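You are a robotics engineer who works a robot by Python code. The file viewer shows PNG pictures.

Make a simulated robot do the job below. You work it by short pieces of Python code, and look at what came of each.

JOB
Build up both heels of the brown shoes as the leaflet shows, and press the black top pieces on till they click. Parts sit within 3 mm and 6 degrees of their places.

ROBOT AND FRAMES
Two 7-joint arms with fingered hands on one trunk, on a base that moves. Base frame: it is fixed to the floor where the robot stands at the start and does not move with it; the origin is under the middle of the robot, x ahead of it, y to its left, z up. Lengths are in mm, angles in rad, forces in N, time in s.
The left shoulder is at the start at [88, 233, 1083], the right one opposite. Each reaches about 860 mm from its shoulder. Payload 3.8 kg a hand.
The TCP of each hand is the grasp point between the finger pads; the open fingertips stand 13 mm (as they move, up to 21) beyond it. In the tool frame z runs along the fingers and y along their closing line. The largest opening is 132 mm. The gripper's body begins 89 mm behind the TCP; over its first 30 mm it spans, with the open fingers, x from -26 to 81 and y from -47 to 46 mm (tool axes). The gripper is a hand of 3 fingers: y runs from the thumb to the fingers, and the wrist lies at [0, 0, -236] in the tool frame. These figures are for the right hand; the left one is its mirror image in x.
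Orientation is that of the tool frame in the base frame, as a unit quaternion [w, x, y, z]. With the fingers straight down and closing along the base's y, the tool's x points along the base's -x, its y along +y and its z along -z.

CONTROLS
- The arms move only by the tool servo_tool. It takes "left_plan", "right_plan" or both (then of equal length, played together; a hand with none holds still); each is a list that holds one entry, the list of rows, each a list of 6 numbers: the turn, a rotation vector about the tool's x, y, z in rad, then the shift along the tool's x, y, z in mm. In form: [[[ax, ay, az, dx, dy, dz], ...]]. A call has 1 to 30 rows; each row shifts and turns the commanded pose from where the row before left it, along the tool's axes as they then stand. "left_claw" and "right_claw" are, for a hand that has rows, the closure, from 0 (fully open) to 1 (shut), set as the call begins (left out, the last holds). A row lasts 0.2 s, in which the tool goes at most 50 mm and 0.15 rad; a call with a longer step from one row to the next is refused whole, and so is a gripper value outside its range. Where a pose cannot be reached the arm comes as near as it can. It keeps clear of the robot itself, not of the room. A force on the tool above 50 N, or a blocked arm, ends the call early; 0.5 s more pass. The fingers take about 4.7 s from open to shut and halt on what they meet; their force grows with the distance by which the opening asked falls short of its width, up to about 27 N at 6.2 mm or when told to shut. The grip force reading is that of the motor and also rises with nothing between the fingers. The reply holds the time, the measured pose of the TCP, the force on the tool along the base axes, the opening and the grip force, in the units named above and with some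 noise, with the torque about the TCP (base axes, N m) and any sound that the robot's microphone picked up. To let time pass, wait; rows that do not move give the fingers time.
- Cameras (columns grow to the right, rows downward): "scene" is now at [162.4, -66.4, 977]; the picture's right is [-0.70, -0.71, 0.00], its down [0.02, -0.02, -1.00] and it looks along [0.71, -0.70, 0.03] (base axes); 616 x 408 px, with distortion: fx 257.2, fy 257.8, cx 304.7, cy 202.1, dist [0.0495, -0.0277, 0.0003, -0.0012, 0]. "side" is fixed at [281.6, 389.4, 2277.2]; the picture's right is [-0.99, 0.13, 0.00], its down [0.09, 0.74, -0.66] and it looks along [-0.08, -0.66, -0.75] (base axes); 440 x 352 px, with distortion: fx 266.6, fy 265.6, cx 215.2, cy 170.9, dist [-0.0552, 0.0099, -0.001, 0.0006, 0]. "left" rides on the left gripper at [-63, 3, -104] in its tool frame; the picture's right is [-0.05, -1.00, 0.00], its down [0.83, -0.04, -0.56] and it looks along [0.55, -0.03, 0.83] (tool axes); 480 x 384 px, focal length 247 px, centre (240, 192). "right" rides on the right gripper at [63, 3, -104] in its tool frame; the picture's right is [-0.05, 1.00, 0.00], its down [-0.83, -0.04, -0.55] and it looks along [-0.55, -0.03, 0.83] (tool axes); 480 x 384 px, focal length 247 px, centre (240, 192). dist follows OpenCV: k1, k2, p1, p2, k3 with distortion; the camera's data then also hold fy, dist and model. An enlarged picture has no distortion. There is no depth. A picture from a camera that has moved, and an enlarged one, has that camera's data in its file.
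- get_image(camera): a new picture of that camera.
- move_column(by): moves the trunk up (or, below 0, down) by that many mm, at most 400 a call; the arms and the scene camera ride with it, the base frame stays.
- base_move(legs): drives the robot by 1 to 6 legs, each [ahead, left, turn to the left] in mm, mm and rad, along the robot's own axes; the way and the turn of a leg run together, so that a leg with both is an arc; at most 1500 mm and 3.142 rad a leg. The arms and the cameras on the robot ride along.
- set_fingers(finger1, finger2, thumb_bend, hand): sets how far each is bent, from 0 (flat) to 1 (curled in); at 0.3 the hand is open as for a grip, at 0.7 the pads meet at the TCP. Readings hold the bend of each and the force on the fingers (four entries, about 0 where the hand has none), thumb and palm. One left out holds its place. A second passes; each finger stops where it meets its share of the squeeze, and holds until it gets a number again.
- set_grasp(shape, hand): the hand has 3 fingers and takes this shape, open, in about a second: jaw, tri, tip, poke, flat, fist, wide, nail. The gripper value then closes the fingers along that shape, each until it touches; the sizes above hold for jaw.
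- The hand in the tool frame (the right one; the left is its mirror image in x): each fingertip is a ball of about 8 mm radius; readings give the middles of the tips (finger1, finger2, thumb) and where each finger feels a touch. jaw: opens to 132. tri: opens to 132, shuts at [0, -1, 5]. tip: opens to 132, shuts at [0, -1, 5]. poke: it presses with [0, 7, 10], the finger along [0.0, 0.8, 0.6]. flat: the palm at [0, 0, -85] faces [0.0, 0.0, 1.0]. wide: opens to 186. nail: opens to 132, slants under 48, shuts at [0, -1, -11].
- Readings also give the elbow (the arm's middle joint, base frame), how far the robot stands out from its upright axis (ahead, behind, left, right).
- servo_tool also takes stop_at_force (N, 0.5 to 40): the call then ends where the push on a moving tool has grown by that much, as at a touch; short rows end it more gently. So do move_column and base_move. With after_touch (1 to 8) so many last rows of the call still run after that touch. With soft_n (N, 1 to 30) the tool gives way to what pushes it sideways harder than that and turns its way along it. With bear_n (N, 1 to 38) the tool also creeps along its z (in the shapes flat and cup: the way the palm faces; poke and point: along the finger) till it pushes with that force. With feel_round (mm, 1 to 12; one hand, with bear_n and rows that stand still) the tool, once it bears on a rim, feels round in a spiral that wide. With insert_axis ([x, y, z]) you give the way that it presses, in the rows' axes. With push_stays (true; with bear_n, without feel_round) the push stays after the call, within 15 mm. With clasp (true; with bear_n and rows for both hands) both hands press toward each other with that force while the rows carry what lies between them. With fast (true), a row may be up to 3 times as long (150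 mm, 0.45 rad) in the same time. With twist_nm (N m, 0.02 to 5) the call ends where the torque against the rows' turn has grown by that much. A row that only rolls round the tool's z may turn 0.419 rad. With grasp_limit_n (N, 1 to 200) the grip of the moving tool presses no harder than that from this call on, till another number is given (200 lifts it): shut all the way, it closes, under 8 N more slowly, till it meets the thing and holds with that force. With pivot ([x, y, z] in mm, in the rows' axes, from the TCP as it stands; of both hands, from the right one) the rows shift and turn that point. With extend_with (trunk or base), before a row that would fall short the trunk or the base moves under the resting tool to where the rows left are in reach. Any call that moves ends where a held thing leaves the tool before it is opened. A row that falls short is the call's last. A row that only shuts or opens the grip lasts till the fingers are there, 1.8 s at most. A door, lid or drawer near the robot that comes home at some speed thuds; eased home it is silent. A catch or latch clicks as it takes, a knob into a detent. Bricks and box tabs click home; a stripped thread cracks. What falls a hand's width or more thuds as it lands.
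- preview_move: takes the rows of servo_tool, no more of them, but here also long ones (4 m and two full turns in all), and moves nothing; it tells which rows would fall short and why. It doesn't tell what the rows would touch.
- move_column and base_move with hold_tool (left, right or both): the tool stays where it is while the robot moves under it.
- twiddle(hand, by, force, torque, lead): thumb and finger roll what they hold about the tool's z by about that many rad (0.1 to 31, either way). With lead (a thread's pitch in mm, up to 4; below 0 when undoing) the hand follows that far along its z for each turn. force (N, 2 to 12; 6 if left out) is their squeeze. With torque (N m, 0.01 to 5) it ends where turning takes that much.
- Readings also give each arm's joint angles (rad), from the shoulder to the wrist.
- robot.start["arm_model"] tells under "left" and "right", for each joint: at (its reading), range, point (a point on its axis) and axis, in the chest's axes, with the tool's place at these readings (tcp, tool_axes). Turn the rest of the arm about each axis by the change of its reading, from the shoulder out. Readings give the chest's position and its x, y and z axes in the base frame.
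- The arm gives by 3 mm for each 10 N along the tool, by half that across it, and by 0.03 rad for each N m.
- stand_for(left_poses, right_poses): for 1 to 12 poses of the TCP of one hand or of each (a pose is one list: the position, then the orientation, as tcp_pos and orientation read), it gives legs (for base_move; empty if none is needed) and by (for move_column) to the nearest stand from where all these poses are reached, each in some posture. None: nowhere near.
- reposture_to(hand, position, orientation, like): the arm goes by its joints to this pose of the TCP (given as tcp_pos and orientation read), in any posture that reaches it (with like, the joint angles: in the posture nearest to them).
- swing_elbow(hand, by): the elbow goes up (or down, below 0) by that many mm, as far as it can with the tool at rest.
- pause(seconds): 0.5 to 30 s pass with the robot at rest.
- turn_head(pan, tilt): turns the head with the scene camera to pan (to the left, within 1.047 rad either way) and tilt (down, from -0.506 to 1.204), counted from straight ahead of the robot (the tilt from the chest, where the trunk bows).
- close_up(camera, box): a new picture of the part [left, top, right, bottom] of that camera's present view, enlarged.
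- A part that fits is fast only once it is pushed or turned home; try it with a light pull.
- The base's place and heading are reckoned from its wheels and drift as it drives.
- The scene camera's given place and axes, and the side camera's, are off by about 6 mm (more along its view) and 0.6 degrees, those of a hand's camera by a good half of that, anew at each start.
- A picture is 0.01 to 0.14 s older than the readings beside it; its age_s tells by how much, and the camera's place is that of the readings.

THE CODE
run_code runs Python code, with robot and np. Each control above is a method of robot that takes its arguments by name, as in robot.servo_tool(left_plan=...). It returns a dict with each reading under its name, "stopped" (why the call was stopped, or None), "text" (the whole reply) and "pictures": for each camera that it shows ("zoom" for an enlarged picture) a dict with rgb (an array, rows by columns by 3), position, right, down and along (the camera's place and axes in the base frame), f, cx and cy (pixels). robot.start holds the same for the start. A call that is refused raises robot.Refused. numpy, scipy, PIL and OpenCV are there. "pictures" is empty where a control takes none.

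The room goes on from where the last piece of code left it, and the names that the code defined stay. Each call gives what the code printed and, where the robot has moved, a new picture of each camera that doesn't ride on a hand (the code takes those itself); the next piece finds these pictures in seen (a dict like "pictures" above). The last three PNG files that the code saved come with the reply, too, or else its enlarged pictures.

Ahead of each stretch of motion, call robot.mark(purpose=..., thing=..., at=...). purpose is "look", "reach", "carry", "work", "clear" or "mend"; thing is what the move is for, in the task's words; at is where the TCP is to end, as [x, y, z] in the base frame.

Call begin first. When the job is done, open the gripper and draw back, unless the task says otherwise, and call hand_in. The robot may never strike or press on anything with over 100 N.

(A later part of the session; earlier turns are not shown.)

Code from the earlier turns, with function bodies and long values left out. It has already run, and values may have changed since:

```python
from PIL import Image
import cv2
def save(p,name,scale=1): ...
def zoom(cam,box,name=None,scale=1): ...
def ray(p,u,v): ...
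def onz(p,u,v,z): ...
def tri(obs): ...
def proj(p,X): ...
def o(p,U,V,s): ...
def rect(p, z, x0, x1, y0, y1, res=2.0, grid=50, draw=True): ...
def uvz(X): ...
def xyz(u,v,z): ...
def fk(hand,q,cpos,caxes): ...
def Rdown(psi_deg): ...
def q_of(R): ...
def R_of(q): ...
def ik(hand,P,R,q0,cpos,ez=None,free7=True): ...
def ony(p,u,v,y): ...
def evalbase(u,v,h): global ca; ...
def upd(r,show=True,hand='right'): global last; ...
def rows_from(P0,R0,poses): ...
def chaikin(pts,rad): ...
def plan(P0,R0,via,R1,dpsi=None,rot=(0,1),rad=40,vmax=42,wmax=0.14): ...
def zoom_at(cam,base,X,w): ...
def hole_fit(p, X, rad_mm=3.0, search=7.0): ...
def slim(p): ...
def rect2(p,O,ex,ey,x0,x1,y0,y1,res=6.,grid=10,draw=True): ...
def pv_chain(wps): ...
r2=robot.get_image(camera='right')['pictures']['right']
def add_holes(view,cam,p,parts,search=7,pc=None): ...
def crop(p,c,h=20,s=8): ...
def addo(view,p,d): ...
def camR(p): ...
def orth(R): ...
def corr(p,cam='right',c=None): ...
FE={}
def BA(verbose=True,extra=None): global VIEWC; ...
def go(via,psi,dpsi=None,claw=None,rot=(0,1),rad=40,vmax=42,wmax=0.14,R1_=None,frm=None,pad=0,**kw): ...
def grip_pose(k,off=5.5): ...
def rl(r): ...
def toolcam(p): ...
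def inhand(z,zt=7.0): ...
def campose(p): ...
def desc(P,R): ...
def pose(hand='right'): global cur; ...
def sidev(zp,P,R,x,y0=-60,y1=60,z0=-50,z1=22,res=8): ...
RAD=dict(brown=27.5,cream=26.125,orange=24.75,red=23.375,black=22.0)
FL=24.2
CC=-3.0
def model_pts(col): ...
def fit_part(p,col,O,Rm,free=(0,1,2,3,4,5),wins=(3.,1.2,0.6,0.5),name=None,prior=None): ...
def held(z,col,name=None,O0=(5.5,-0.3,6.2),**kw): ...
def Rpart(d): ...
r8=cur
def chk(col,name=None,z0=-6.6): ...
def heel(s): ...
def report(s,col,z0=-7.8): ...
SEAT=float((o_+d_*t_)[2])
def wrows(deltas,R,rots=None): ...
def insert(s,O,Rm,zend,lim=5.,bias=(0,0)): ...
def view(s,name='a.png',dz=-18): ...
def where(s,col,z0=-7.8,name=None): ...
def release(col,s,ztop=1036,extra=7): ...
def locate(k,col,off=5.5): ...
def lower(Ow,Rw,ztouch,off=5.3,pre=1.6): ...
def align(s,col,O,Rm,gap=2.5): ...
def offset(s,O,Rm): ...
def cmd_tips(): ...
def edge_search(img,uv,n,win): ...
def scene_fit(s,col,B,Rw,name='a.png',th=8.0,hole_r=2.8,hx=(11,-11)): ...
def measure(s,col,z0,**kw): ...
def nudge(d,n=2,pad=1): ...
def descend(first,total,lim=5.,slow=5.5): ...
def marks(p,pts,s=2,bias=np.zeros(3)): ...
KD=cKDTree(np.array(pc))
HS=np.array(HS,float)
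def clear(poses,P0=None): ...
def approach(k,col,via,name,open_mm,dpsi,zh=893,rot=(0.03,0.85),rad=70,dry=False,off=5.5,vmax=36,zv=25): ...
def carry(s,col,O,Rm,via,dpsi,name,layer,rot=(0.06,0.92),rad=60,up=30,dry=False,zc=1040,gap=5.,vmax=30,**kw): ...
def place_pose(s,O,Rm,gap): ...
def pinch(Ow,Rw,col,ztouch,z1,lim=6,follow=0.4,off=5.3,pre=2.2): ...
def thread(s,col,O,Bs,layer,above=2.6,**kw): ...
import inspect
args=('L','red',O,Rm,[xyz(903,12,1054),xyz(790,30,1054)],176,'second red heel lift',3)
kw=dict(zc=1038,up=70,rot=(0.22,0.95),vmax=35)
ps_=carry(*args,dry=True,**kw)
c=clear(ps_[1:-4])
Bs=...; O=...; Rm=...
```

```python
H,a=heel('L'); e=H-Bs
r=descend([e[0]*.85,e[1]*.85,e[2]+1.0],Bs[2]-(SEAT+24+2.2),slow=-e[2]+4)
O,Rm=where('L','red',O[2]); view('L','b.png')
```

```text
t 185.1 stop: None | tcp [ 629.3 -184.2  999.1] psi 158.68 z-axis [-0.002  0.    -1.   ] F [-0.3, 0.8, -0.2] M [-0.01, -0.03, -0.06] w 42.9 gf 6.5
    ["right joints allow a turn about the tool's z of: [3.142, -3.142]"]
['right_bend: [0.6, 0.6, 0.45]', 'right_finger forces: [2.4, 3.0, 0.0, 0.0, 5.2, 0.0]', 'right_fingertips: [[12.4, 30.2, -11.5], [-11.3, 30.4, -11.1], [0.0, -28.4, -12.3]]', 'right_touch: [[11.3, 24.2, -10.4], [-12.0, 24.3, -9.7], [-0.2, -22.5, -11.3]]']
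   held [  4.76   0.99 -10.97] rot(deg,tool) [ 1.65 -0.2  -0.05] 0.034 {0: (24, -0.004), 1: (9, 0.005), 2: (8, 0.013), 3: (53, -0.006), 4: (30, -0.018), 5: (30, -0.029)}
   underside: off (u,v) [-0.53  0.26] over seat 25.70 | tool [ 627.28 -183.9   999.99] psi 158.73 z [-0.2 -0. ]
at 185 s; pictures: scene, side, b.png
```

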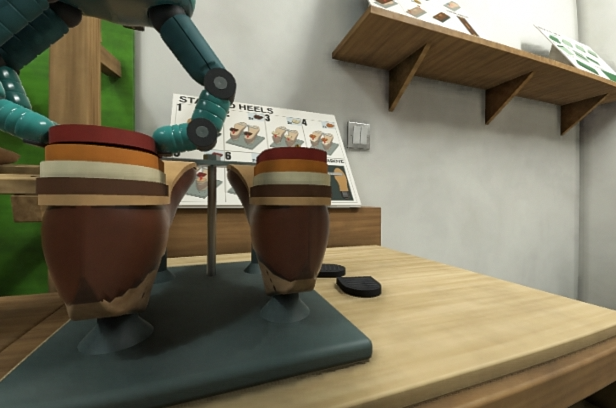

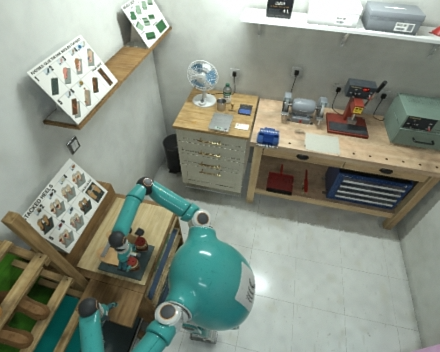

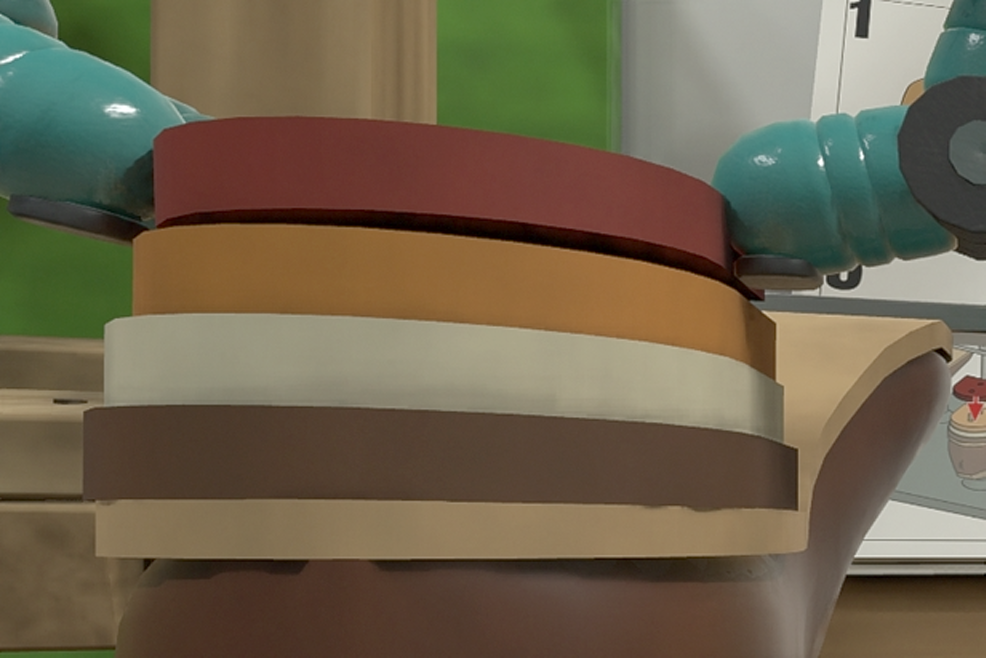

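```python
release('red','L'); view('L','a.png'); pose(); save(cur,'b.png',2)
print({k:uvz(v).round(1) for k,v in FE.items() if k.startswith('black')}, RAD, CC, FL)
for k in ('blackA','blackB'):
    FE[k+'_f']=FE[k+'_F'].copy(); FE[k+'_r']=FE[k+'_R'].copy()
    G,psi=grip_pose(k); print(k,uvz(G),psi,clear([(np.r_[G[:2],1050.],Rdown(psi))]+[(np.r_[G[:2],z],Rdown(psi)) for z in np.arange(1040,867,-10.)]))
```

```text
t 187.3 stop: None | tcp [ 629.2 -185.4 1037.1] psi 158.68 z-axis [-0.002  0.    -1.   ] F [0.7, -0.8, -0.3] M [0.03, -0.05, 0.0] w 52.6 gf 0.0
    ["right joints allow a turn about the tool's z of: [3.142, -3.142]"]
['right_bend: [0.56, 0.56, 0.42]', 'right_finger forces: [0.0, 0.0, 0.0, 0.0, 0.1, 0.0]', 'right_fingertips: [[12.6, 34.1, -6.5], [-12.0, 35.9, -7.8], [0.2, -35.9, -7.4]]']
{'blackA_cl': array([ 752.8, -155. ,  880.1]), 'blackA_cr': array([ 742.9, -198.6,  880.3]), 'blackA_F': array([ 735.5, -173.4,  880.4]), 'blackA_R': array([ 713.9, -169. ,  880.4]), 'blackB_F': array([ 802.7, -154.2,  880.4]), 'blackB_R': array([ 794.7, -174.6,  880.4])} {'brown': 27.5, 'cream': 26.17, 'orange': 24.8, 'red': 23.42, 'black': 22.35} -3.0 24.2
blackA [ 730.209 -171.73   880.4  ] 147.793857192904 {'shoes': (-3.4, 'row', 18, [12.0, 61.0, -52.0], [730.0, -172.0, 872.0]), 'leaflet': (201.7, 'row', 18, [-34.0, 0.0, -112.0], [730.0, -172.0, 870.0])}
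blackB [ 800.166 -159.065  880.4  ] -131.95116186002548 {'shoes': (10.6, 'row', 10, [-12.0, 61.0, -52.0], [800.0, -159.0, 955.0]), 'leaflet': (114.1, 'row', 14, [0.0, -62.0, -52.0], [800.0, -159.0, 915.0])}
at 187 s; pictures: scene, side, a.png, b.png
```

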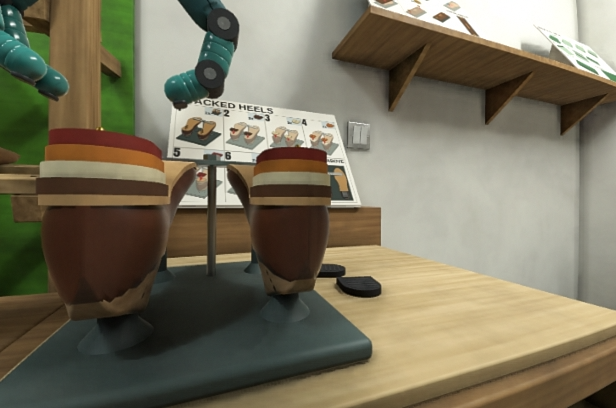

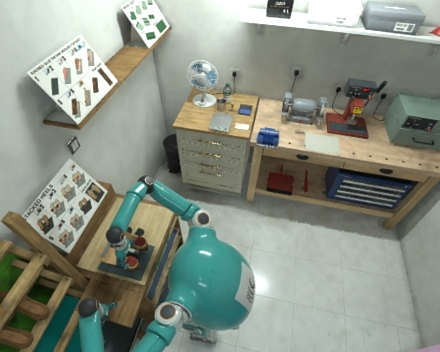

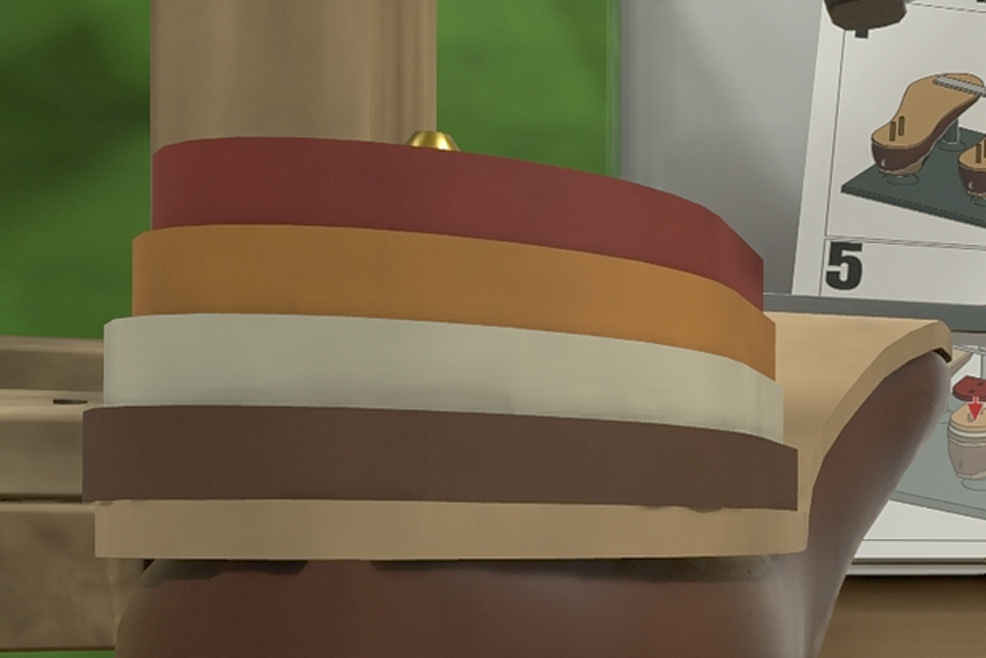

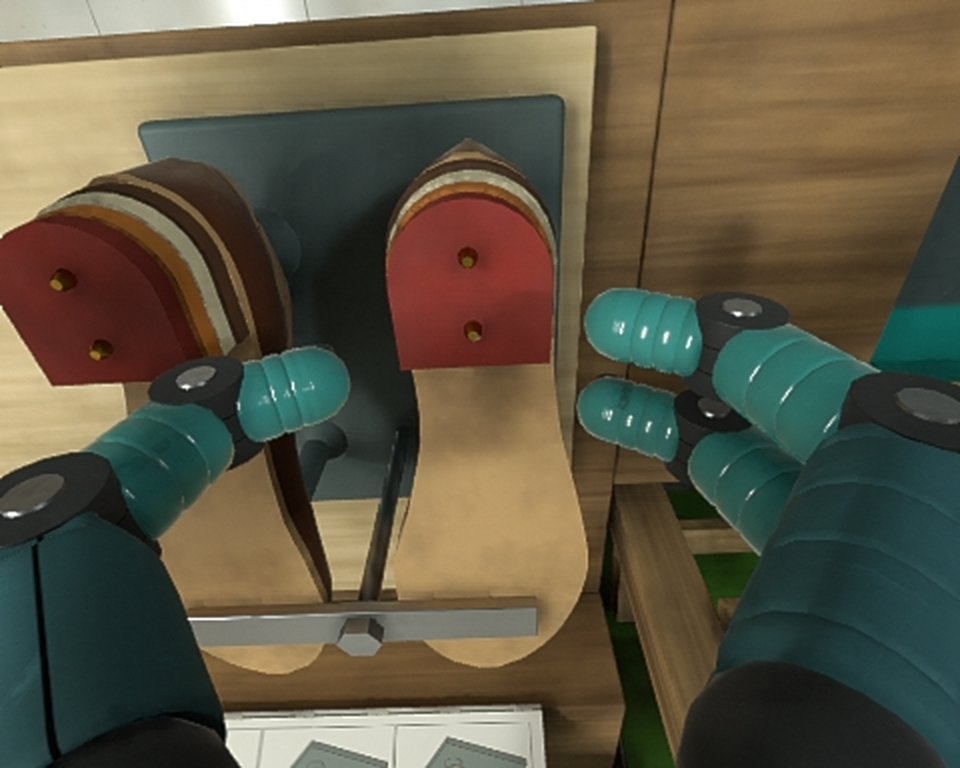

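```python
D=KD.data; m=(np.abs(D[:,0]-730)<12)&(D[:,1]<-20)
for z in np.unique(D[m,2].round())[::2]: 
    mm=m&(np.abs(D[:,2]-z)<1); print(z,D[mm,1].min().round(1),D[mm,1].max().round(1),end=' | ')
sc=robot.get_image(camera='scene')['pictures']['scene']; print(uvz(sc['position']))
zz=zoom('scene',[215,180,405,330]); c=corr(zz,'scene')
im=cv2.resize(np.clip(255*(zz['rgb']/255.)**0.6,0,255).astype(np.uint8),None,fx=2,fy=2,interpolation=cv2.INTER_CUBIC)
for z in range(890,990,10):
    for v in range(-130,-20,10):
        q=proj(c,xyz(730,v,z))*2; cv2.circle(im,(int(q[0]),int(q[1])),2,(0,255,0) if v%50 and z%50 else (255,255,0),-1)
        if z==890: cv2.putText(im,str(v),(int(q[0])-15,int(q[1])+18),0,.4,(255,255,255))
        if v==-30: cv2.putText(im,str(z),(int(q[0])-35,int(q[1])),0,.4,(255,255,255))
Image.fromarray(im).save('a.png')
z2=zoom_at('scene',corr(sc,'scene'),xyz(740,-168,878),100); Image.fromarray(cv2.resize(np.clip(255*(z2['rgb']/255.)**0.5,0,255).astype(np.uint8),None,fx=2,fy=2,interpolation=cv2.INTER_CUBIC)).save('b.png')
sd=robot.get_image(camera='side')['pictures']['side']; z=zoom_at('side',sd,xyz(740,-60,950),75); save(z,'c.png',2)
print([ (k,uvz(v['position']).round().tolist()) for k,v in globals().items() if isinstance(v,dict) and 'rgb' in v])
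```

```text
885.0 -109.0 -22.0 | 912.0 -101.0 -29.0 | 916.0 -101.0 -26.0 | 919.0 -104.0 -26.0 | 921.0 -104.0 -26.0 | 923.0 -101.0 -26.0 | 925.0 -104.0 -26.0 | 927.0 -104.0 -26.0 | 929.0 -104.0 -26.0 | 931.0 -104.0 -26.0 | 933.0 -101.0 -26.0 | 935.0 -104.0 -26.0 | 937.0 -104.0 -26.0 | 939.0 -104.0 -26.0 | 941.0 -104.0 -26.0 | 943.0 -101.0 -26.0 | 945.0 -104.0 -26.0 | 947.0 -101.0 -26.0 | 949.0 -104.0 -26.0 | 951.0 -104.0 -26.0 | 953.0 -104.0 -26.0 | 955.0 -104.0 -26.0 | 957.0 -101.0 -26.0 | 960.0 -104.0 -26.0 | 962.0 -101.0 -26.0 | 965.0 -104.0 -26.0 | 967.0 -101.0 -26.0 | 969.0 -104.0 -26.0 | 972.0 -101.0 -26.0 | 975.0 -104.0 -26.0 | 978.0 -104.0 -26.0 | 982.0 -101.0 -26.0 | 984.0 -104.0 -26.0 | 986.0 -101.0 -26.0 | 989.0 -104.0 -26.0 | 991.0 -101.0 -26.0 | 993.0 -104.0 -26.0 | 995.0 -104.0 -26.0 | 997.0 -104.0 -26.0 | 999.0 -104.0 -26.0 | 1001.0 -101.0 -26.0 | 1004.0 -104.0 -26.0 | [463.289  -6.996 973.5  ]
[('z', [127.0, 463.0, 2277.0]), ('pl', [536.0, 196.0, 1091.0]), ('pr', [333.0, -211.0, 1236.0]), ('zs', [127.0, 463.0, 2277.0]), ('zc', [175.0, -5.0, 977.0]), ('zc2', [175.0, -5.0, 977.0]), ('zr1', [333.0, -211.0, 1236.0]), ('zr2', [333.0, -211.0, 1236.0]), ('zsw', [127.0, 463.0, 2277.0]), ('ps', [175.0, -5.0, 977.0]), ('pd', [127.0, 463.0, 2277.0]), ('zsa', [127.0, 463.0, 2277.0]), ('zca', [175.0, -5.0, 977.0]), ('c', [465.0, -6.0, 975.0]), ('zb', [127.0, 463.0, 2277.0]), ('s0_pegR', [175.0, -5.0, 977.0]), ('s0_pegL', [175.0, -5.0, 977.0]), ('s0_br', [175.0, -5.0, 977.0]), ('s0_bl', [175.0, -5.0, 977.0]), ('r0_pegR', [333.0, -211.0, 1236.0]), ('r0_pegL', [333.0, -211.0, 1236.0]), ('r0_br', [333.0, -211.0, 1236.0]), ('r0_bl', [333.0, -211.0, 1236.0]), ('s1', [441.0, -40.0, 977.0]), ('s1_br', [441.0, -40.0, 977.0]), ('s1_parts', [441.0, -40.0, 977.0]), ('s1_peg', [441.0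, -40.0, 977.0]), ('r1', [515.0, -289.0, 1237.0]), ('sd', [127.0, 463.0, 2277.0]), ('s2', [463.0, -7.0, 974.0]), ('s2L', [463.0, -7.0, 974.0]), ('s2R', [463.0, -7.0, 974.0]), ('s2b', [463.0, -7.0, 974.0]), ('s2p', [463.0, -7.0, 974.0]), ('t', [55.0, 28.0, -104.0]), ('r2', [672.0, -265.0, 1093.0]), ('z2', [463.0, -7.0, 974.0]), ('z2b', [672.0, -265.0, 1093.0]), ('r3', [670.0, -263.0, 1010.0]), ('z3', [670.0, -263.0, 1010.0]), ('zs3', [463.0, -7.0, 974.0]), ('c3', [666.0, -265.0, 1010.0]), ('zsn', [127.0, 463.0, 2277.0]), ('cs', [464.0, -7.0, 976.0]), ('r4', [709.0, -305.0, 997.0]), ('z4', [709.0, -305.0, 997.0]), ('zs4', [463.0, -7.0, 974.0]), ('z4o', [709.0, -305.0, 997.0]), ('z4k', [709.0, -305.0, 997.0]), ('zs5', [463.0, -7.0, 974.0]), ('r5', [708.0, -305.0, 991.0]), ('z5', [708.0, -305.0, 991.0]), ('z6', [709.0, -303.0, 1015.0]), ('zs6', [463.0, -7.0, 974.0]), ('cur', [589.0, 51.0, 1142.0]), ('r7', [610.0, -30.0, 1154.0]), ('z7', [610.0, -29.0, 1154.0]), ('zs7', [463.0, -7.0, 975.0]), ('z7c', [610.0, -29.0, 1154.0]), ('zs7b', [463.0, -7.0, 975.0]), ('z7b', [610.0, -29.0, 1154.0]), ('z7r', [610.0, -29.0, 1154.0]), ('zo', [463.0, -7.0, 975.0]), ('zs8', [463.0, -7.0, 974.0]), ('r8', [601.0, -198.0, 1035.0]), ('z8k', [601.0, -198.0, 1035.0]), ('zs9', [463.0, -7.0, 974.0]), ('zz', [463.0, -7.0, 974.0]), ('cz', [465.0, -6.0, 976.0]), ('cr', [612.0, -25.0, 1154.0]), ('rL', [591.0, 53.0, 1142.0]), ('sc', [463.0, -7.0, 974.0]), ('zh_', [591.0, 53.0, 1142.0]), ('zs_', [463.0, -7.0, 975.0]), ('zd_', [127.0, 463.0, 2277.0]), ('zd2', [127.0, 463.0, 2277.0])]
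at 187 s; pictures: a.png, b.png, c.png
```

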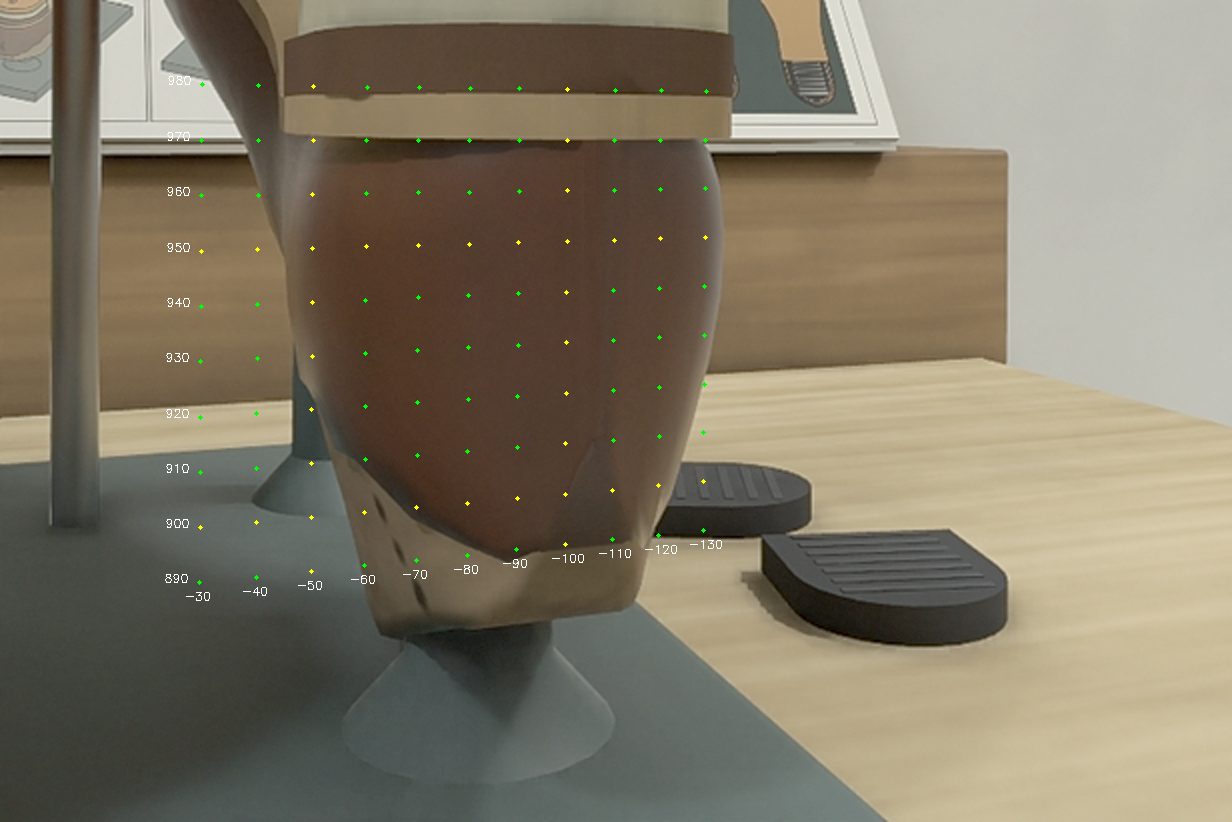

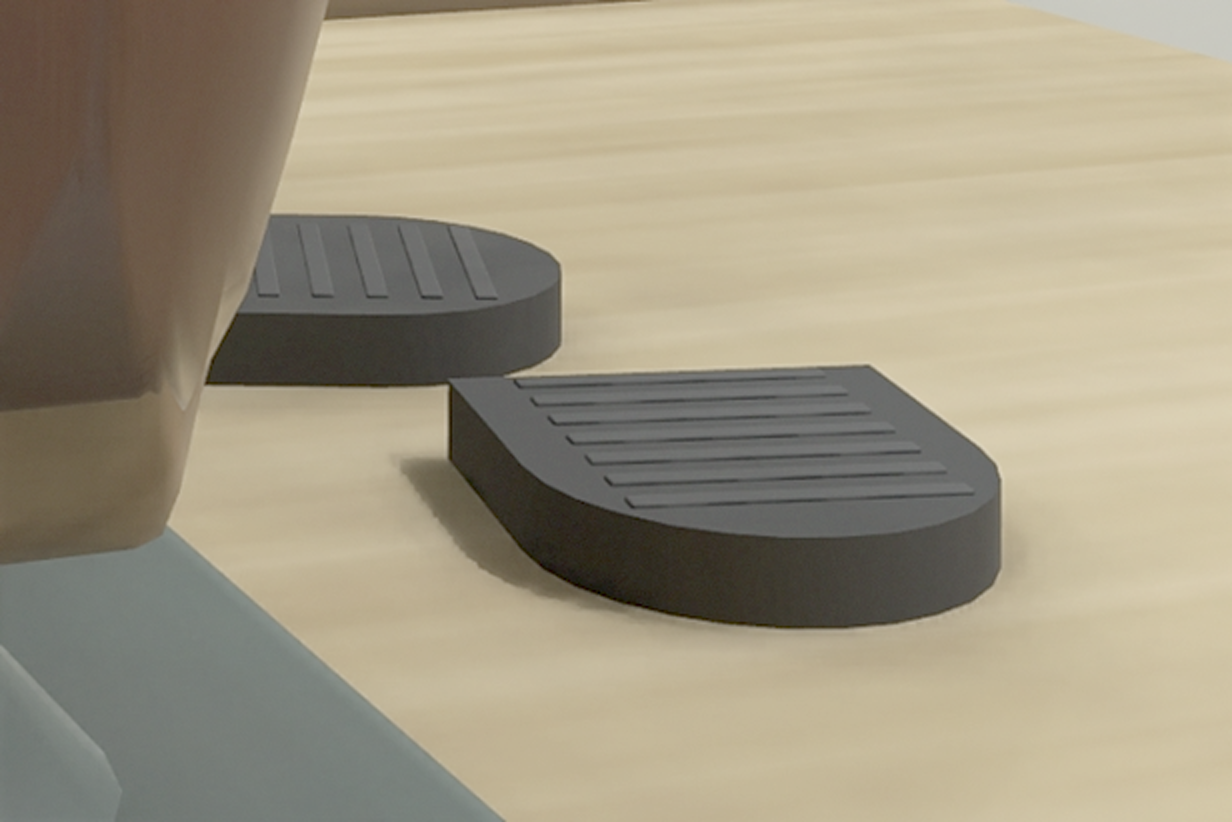

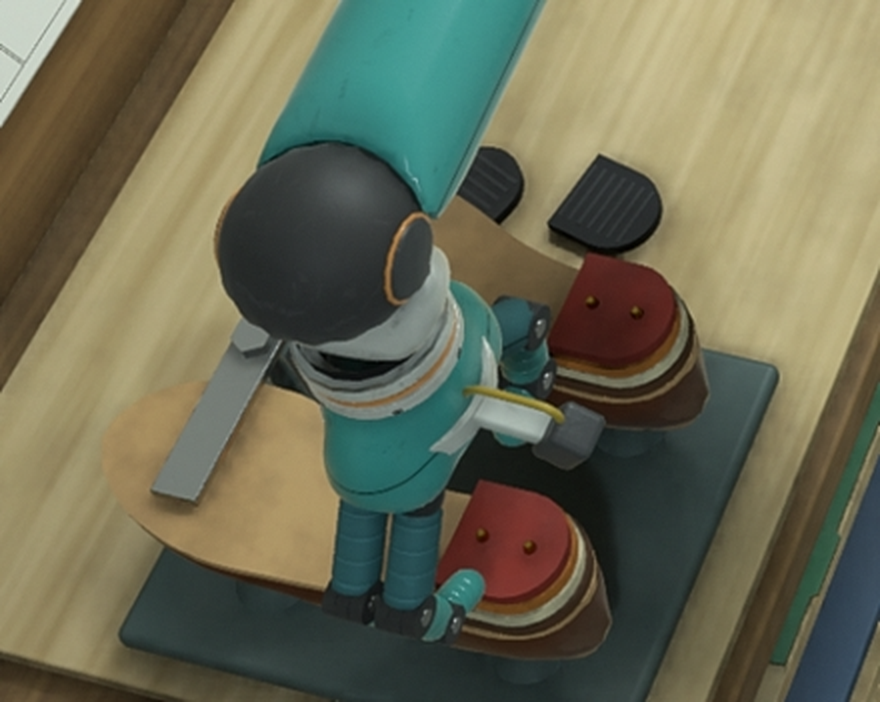

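```python
G,psi=grip_pose('blackA'); Pf=np.r_[G[:2],869.5]; X=Pf+HS[:,:3]@Rdown(psi).T
for nm,p in (('a.png',r8),('b.png',r2)):
    c=corr(p); im=cv2.resize(np.clip(255*(p['rgb']/255.)**0.6,0,255).astype(np.uint8),None,fx=2.5,fy=2.5,interpolation=cv2.INTER_CUBIC)
    for x,h in list(zip(X,HS))[:10]:
        q=proj(c,x)*2.5; rr=h[3]*c['f']/((x-c['position'])@c['along'])*2.5; cv2.circle(im,(int(q[0]),int(q[1])),int(rr),(0,255,0) if h[2]<-30 else (255,255,0),1)
    Image.fromarray(im).save(nm)
P0,R0=pose(); vv=[xyz(700,-110,1048),xyz(727,-195,1035),xyz(728,-192,935),xyz(729.6,-175,890)]
ps_=plan(P0,R0,vv,Rdown(psi),-11,(0.02,0.7),50,36,0.14); print(len(ps_),clear([(P0,R0)]+ps_[:-2]),clear(ps_))
for p,R in ps_: print(uvz(p).round(1))
```

```text
12 {'shoes': (12.9, 'row', 10, [12.0, 61.0, -52.0], [728.0, -189.0, 941.0]), 'leaflet': (211.7, 'row', 10, [-12.0, 52.0, -18.0], [728.0, -190.0, 949.0])} {'shoes': (-0.2, 'row', 11, [12.0, 61.0, -52.0], [730.0, -175.0, 890.0]), 'leaflet': (207.8, 'row', 10, [-12.0, 61.0, -52.0], [729.0, -183.0, 915.0])}
[ 656.9   29.9 1038.9]
[ 667.2   -3.5 1041.1]
[ 677.5  -37.  1043.3]
[ 687.8  -70.4 1045.4]
[ 698.2 -103.9 1045.7]
[ 708.7 -137.3 1043.5]
[ 719.  -169.8 1036.1]
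[ 726.1 -190.7 1010.2]
[ 727.6 -193.1  975.4]
[ 728.2 -188.9  940.6]
[ 729.1 -180.7  906.6]
[ 729.6 -175.   890. ]
at 187 s; pictures: a.png, b.png
```

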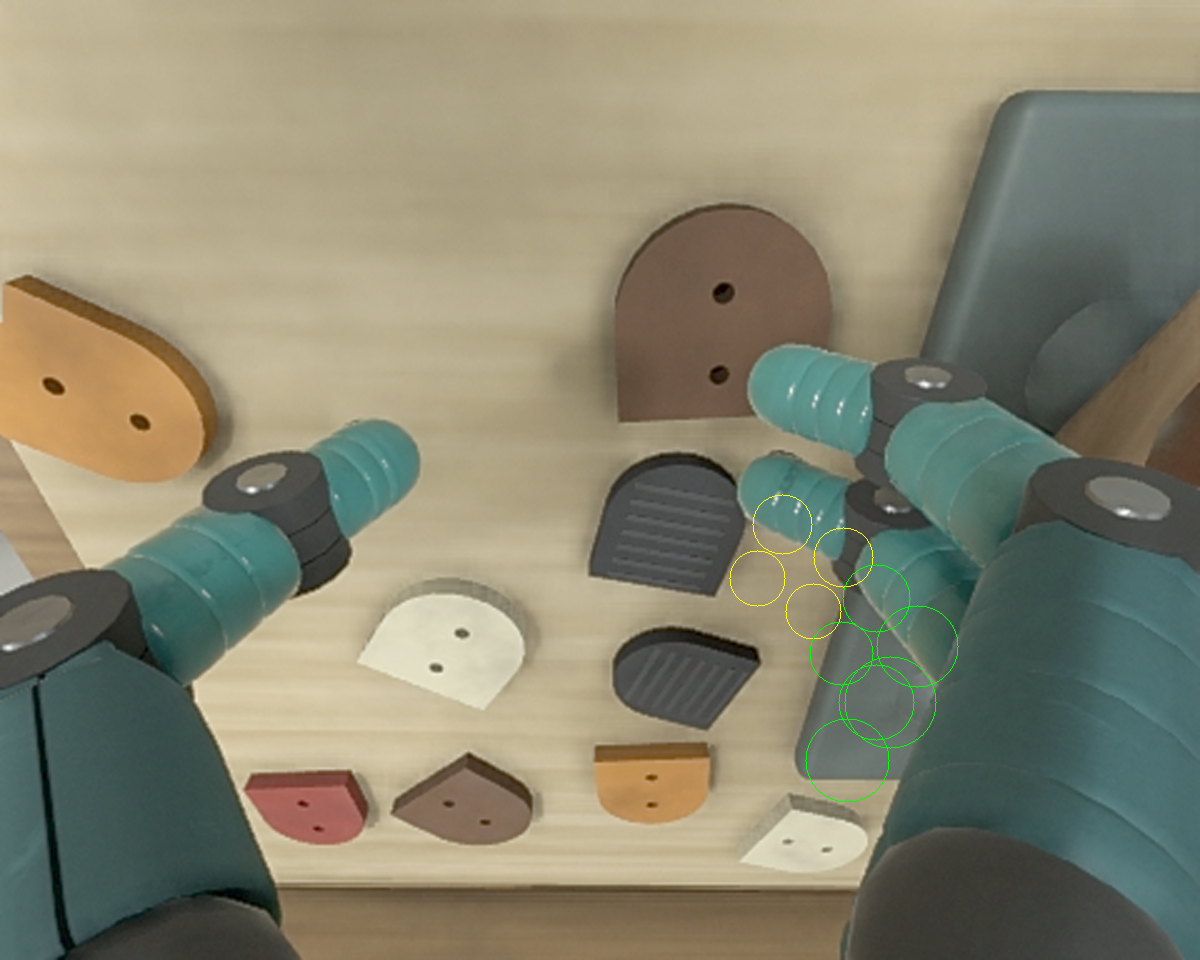

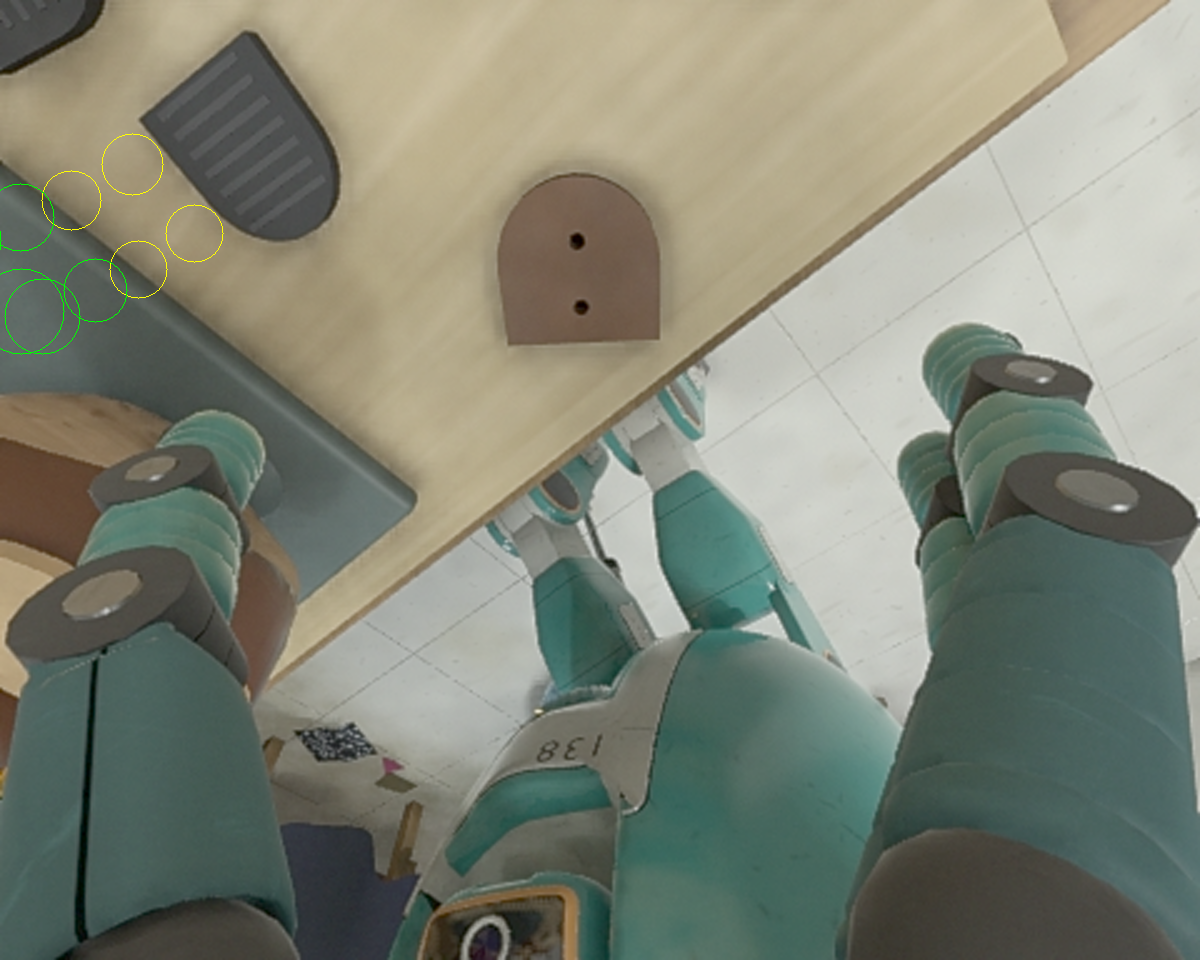

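```python
P0,R0=pose(); vv=[xyz(700,-110,1048),xyz(727,-195,1035),xyz(728,-193,935),xyz(729.0,-178,892)]
ps_=plan(P0,R0,vv,Rdown(psi),-11,(0.02,0.7),50,30,0.14); ps_=ps_[:-1]+[(ps_[-1][0]*.75+ps_[-2][0]*.25,ps_[-1][1]),ps_[-1]]
rows=rows_from(P0,R0,ps_); print(clear([(P0,R0)]+ps_)); pv=robot.preview_move(right_plan=[rows])['text'].split('\n')[0]; print(pv)
assert pv.startswith('every')
robot.mark(purpose='reach',thing='first black top piece',at=[float(G[0]),float(G[1]),870])
r=upd(robot.servo_tool(right_plan=[rows],right_claw=float(1-47.4/132))); rl(r)
P,R=pose(); save(cur,'b.png',2); print(uvz(P))
M=(FE['blackA_f']+FE['blackA_r'])/2; zk=zoom_at('right',corr(cur),M,170)
Image.fromarray(cv2.resize(np.clip(255*(zk['rgb']/255.)**0.5,0,255).astype(np.uint8),None,fx=2,fy=2,interpolation=cv2.INTER_CUBIC)).save('c.png')
sd=robot.get_image(camera='side')['pictures']['side']; z=zoom_at('side',sd,xyz(740,-120,950),75); save(z,'a.png',2)
```

```text
{'shoes': (2.4, 'row', 15, [12.0, 61.0, -52.0], [729.0, -178.0, 892.0]), 'leaflet': (207.1, 'row', 13, [-12.0, 61.0, -52.0], [729.0, -184.0, 913.0])}
every row is in reach
t 190.6 stop: None | tcp [ 623.1 -423.9  889.4] psi 148.20 z-axis [ 0.006 -0.002 -1.   ] F [-0.2, -0.7, 0.3] M [0.02, -0.02, 0.03] w 48.3 gf 0.0
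    ["right joints allow a turn about the tool's z of: [3.316, -2.793]"]
['right_bend: [0.59, 0.59, 0.42]', 'right_finger forces: [0.0, 0.0, 0.0, 0.0, 0.0, 0.0]', 'right_fingertips: [[11.7, 32.5, -11.0], [-12.9, 30.8, -9.8], [-0.4, -33.1, -12.9]]']
[ 730.358 -178.253  889.718]
at 191 s; pictures: scene, side, b.png, c.png, a.png
```

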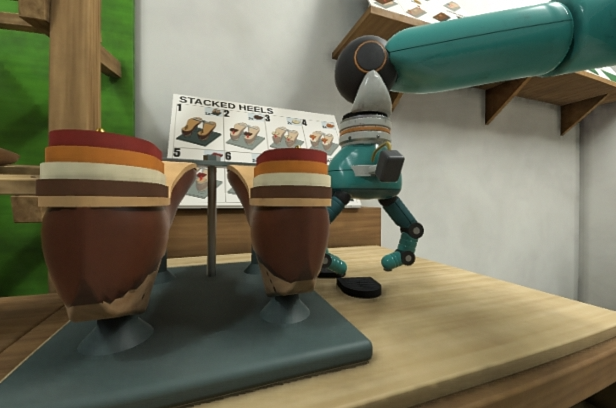

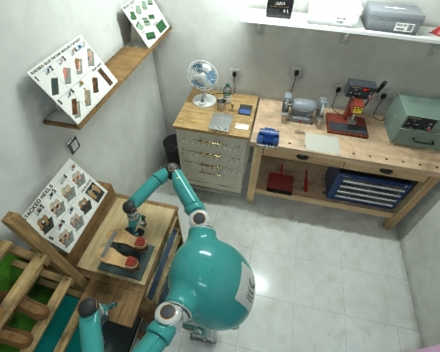

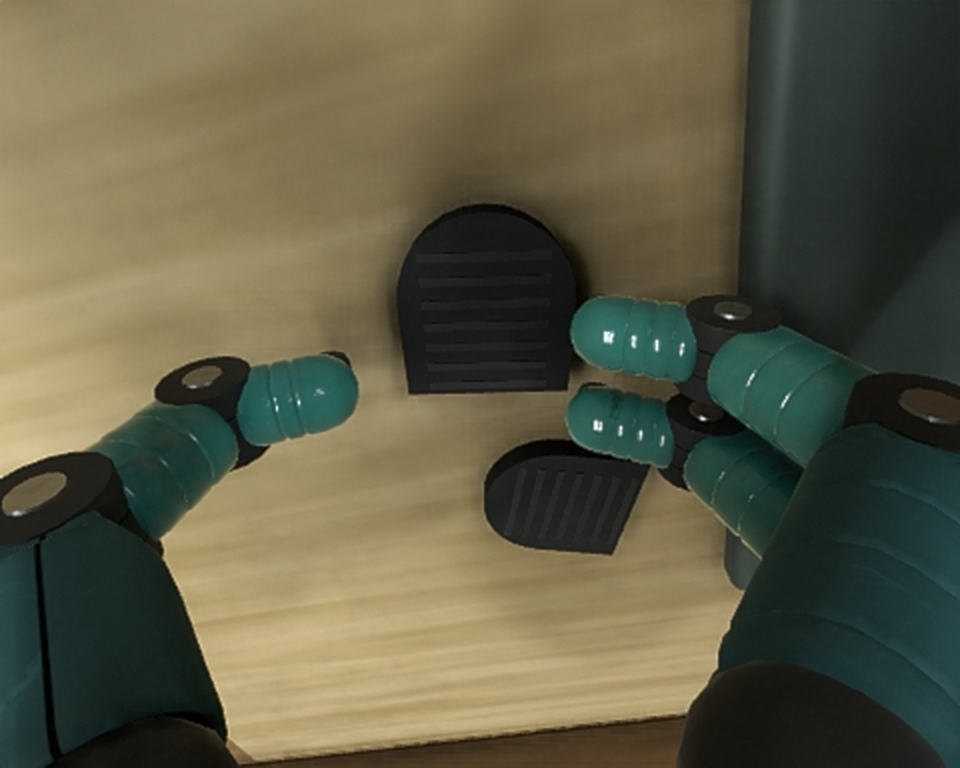

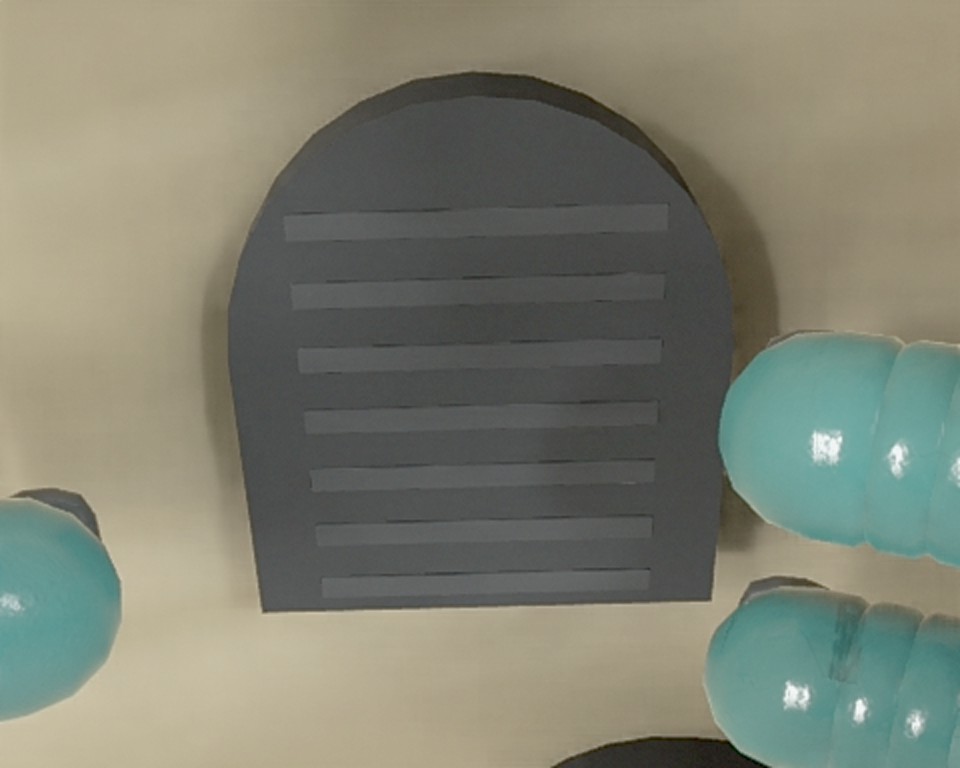

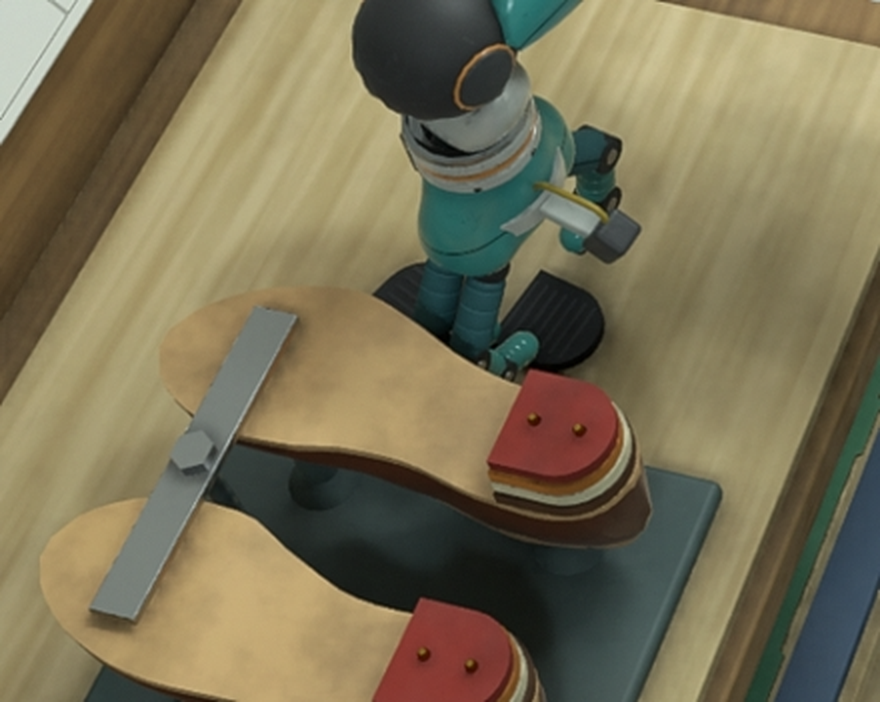

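```python
src=inspect.getsource(fit_part).replace("j=pk[0]; hw","j=pk[0] if not (col=='black' and (T[i]<3 or Pm[i,0]>-13.5)) else max(pk,key=lambda q:g[i,q]); hw").replace("np.asarray(p['rgb'],float)*(1.6 if col=='black' else 1)","255*(np.asarray(p['rgb'],float)/255)**(.55 if col=='black' else 1)").replace("if bad[i]: continue","if bad[i] or (col=='black' and T[i]==3 and -20<Pm[i,0]<-9): continue")
exec(src)
d=FE['blackA_f']-FE['blackA_r']; a=np.degrees(np.arctan2(d[1],d[0]))
for rad in (21.8,22.05,22.3,22.55,22.8):
    RAD['black']=rad
    Ow,Rw,e,info=fit_part(corr(zk),'black',M,Rpart(a),free=(0,1,2,5))
    print(rad,(Ow-M).round(2),'yaw %.2f'%(np.degrees(np.arctan2(Rw[1,0],Rw[0,0]))-a),e,info,(R.T@(Ow-P)).round(2))
RAD['black']=22.3
Ow,Rw,e,info=fit_part(corr(zk),'black',M,Rpart(a),free=(0,1,2,5),name='c.png')
MB=(FE['blackB_f']+FE['blackB_r'])/2; zkB=zoom_at('right',corr(cur),MB,110); d=FE['blackB_f']-FE['blackB_r']; aB=np.degrees(np.arctan2(d[1],d[0]))
OB,RB,e,info=fit_part(corr(zkB),'black',MB,Rpart(aB),free=(0,1,5),name='b.png'); print((OB-MB).round(2),np.degrees(np.arctan2(RB[1,0],RB[0,0]))-aB,e,info)
```

```text
21.8 [-0.83  0.21  0.59] yaw -0.93 0.051 {0: (24, -0.005), 1: (9, 0.435), 2: (18, 0.037), 3: (32, -0.021)} [7.79 5.53 8.7 ]
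22.05 [-0.41  0.1   0.01] yaw -0.90 0.048 {0: (24, -0.017), 1: (10, 0.24), 2: (18, 0.032), 3: (32, -0.017)} [7.39 5.65 9.28]
22.3 [ 0.05 -0.08 -0.7 ] yaw -0.88 0.031 {0: (24, -0.004), 1: (10, 0.023), 2: (18, 0.014), 3: (32, -0.006)} [6.91 5.74 9.99]
22.55 [ 0.52 -0.3  -1.48] yaw -0.85 0.043 {0: (24, 0.026), 1: (9, -0.142), 2: (18, -0.016), 3: (34, 0.019)} [ 6.4   5.79 10.78]
22.8 [ 0.91 -0.37 -1.99] yaw -0.85 0.039 {0: (24, 0.012), 1: (8, -0.431), 2: (18, -0.015), 3: (34, -0.0)} [ 6.03  5.94 11.29]
[-0.66  0.1   0.  ] -0.14169345032186698 0.083 {0: (24, -0.01), 1: (18, -0.099), 2: (18, -0.03), 3: (36, -0.242)}
at 191 s; pictures: c.png, b.png
```

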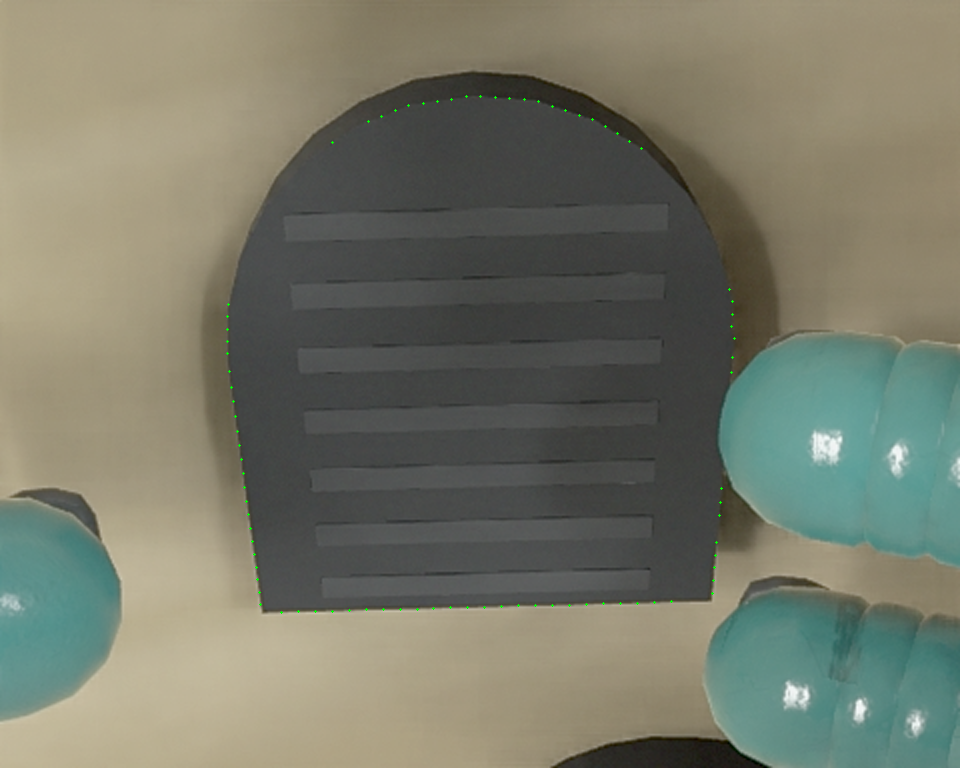

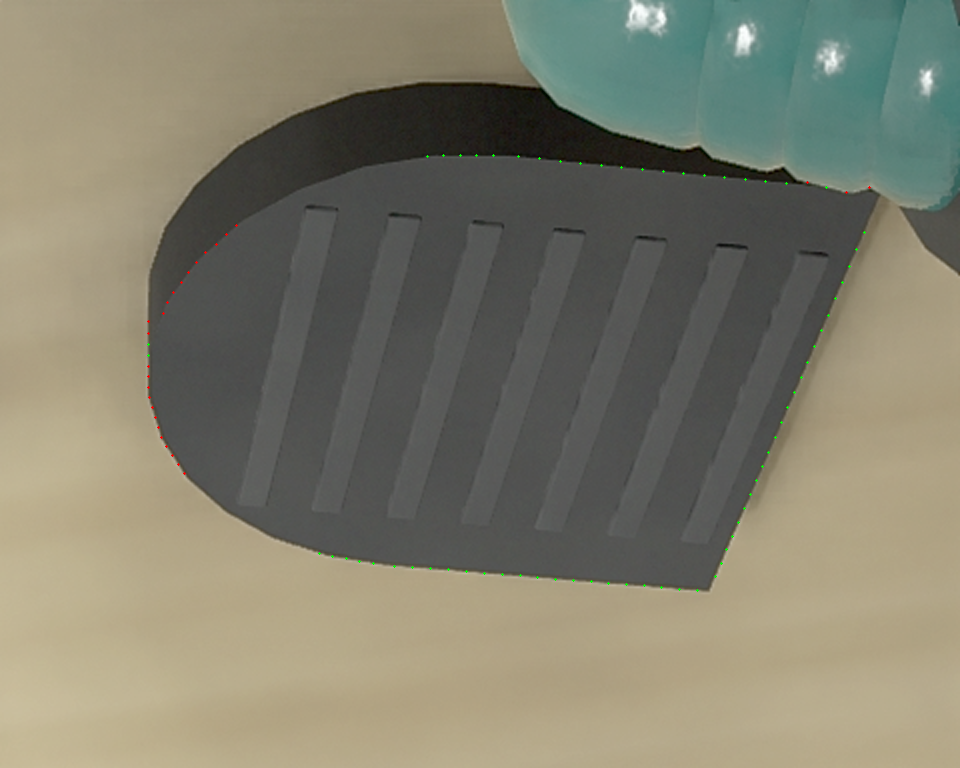

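```python
O,Rm=pinch(Ow,Rw,'black',-9.8,-11,follow=0.1,pre=1.7)
```

```text
t 192.4 stop: None | tcp [ 624.7 -418.1  869.2] psi 146.65 z-axis [ 0.006 -0.002 -1.   ] F [0.9, -0.4, -0.1] M [-0.02, 0.01, -0.01] w 47.9 gf 0.1
    ["right joints allow a turn about the tool's z of: [3.142, -2.793]"]
['right_bend: [0.59, 0.59, 0.42]', 'right_finger forces: [0.0, 0.4, 0.1, 0.1, 0.0, 0.0]', 'right_fingertips: [[11.7, 32.5, -11.0], [-12.9, 30.8, -9.8], [-0.4, -33.1, -12.9]]', 'right_touch: [-, [-8.2, 27.4, -1.8], -]']
   held [  5.8   -0.56 -10.33] rot(deg,tool) [ 0.25  0.62 -0.28] 0.031 {0: (24, 0.001), 1: (17, -0.009), 2: (18, -0.007), 3: (34, 0.006)}
NOT closing: check
at 192 s; pictures: scene, side, c.png
```

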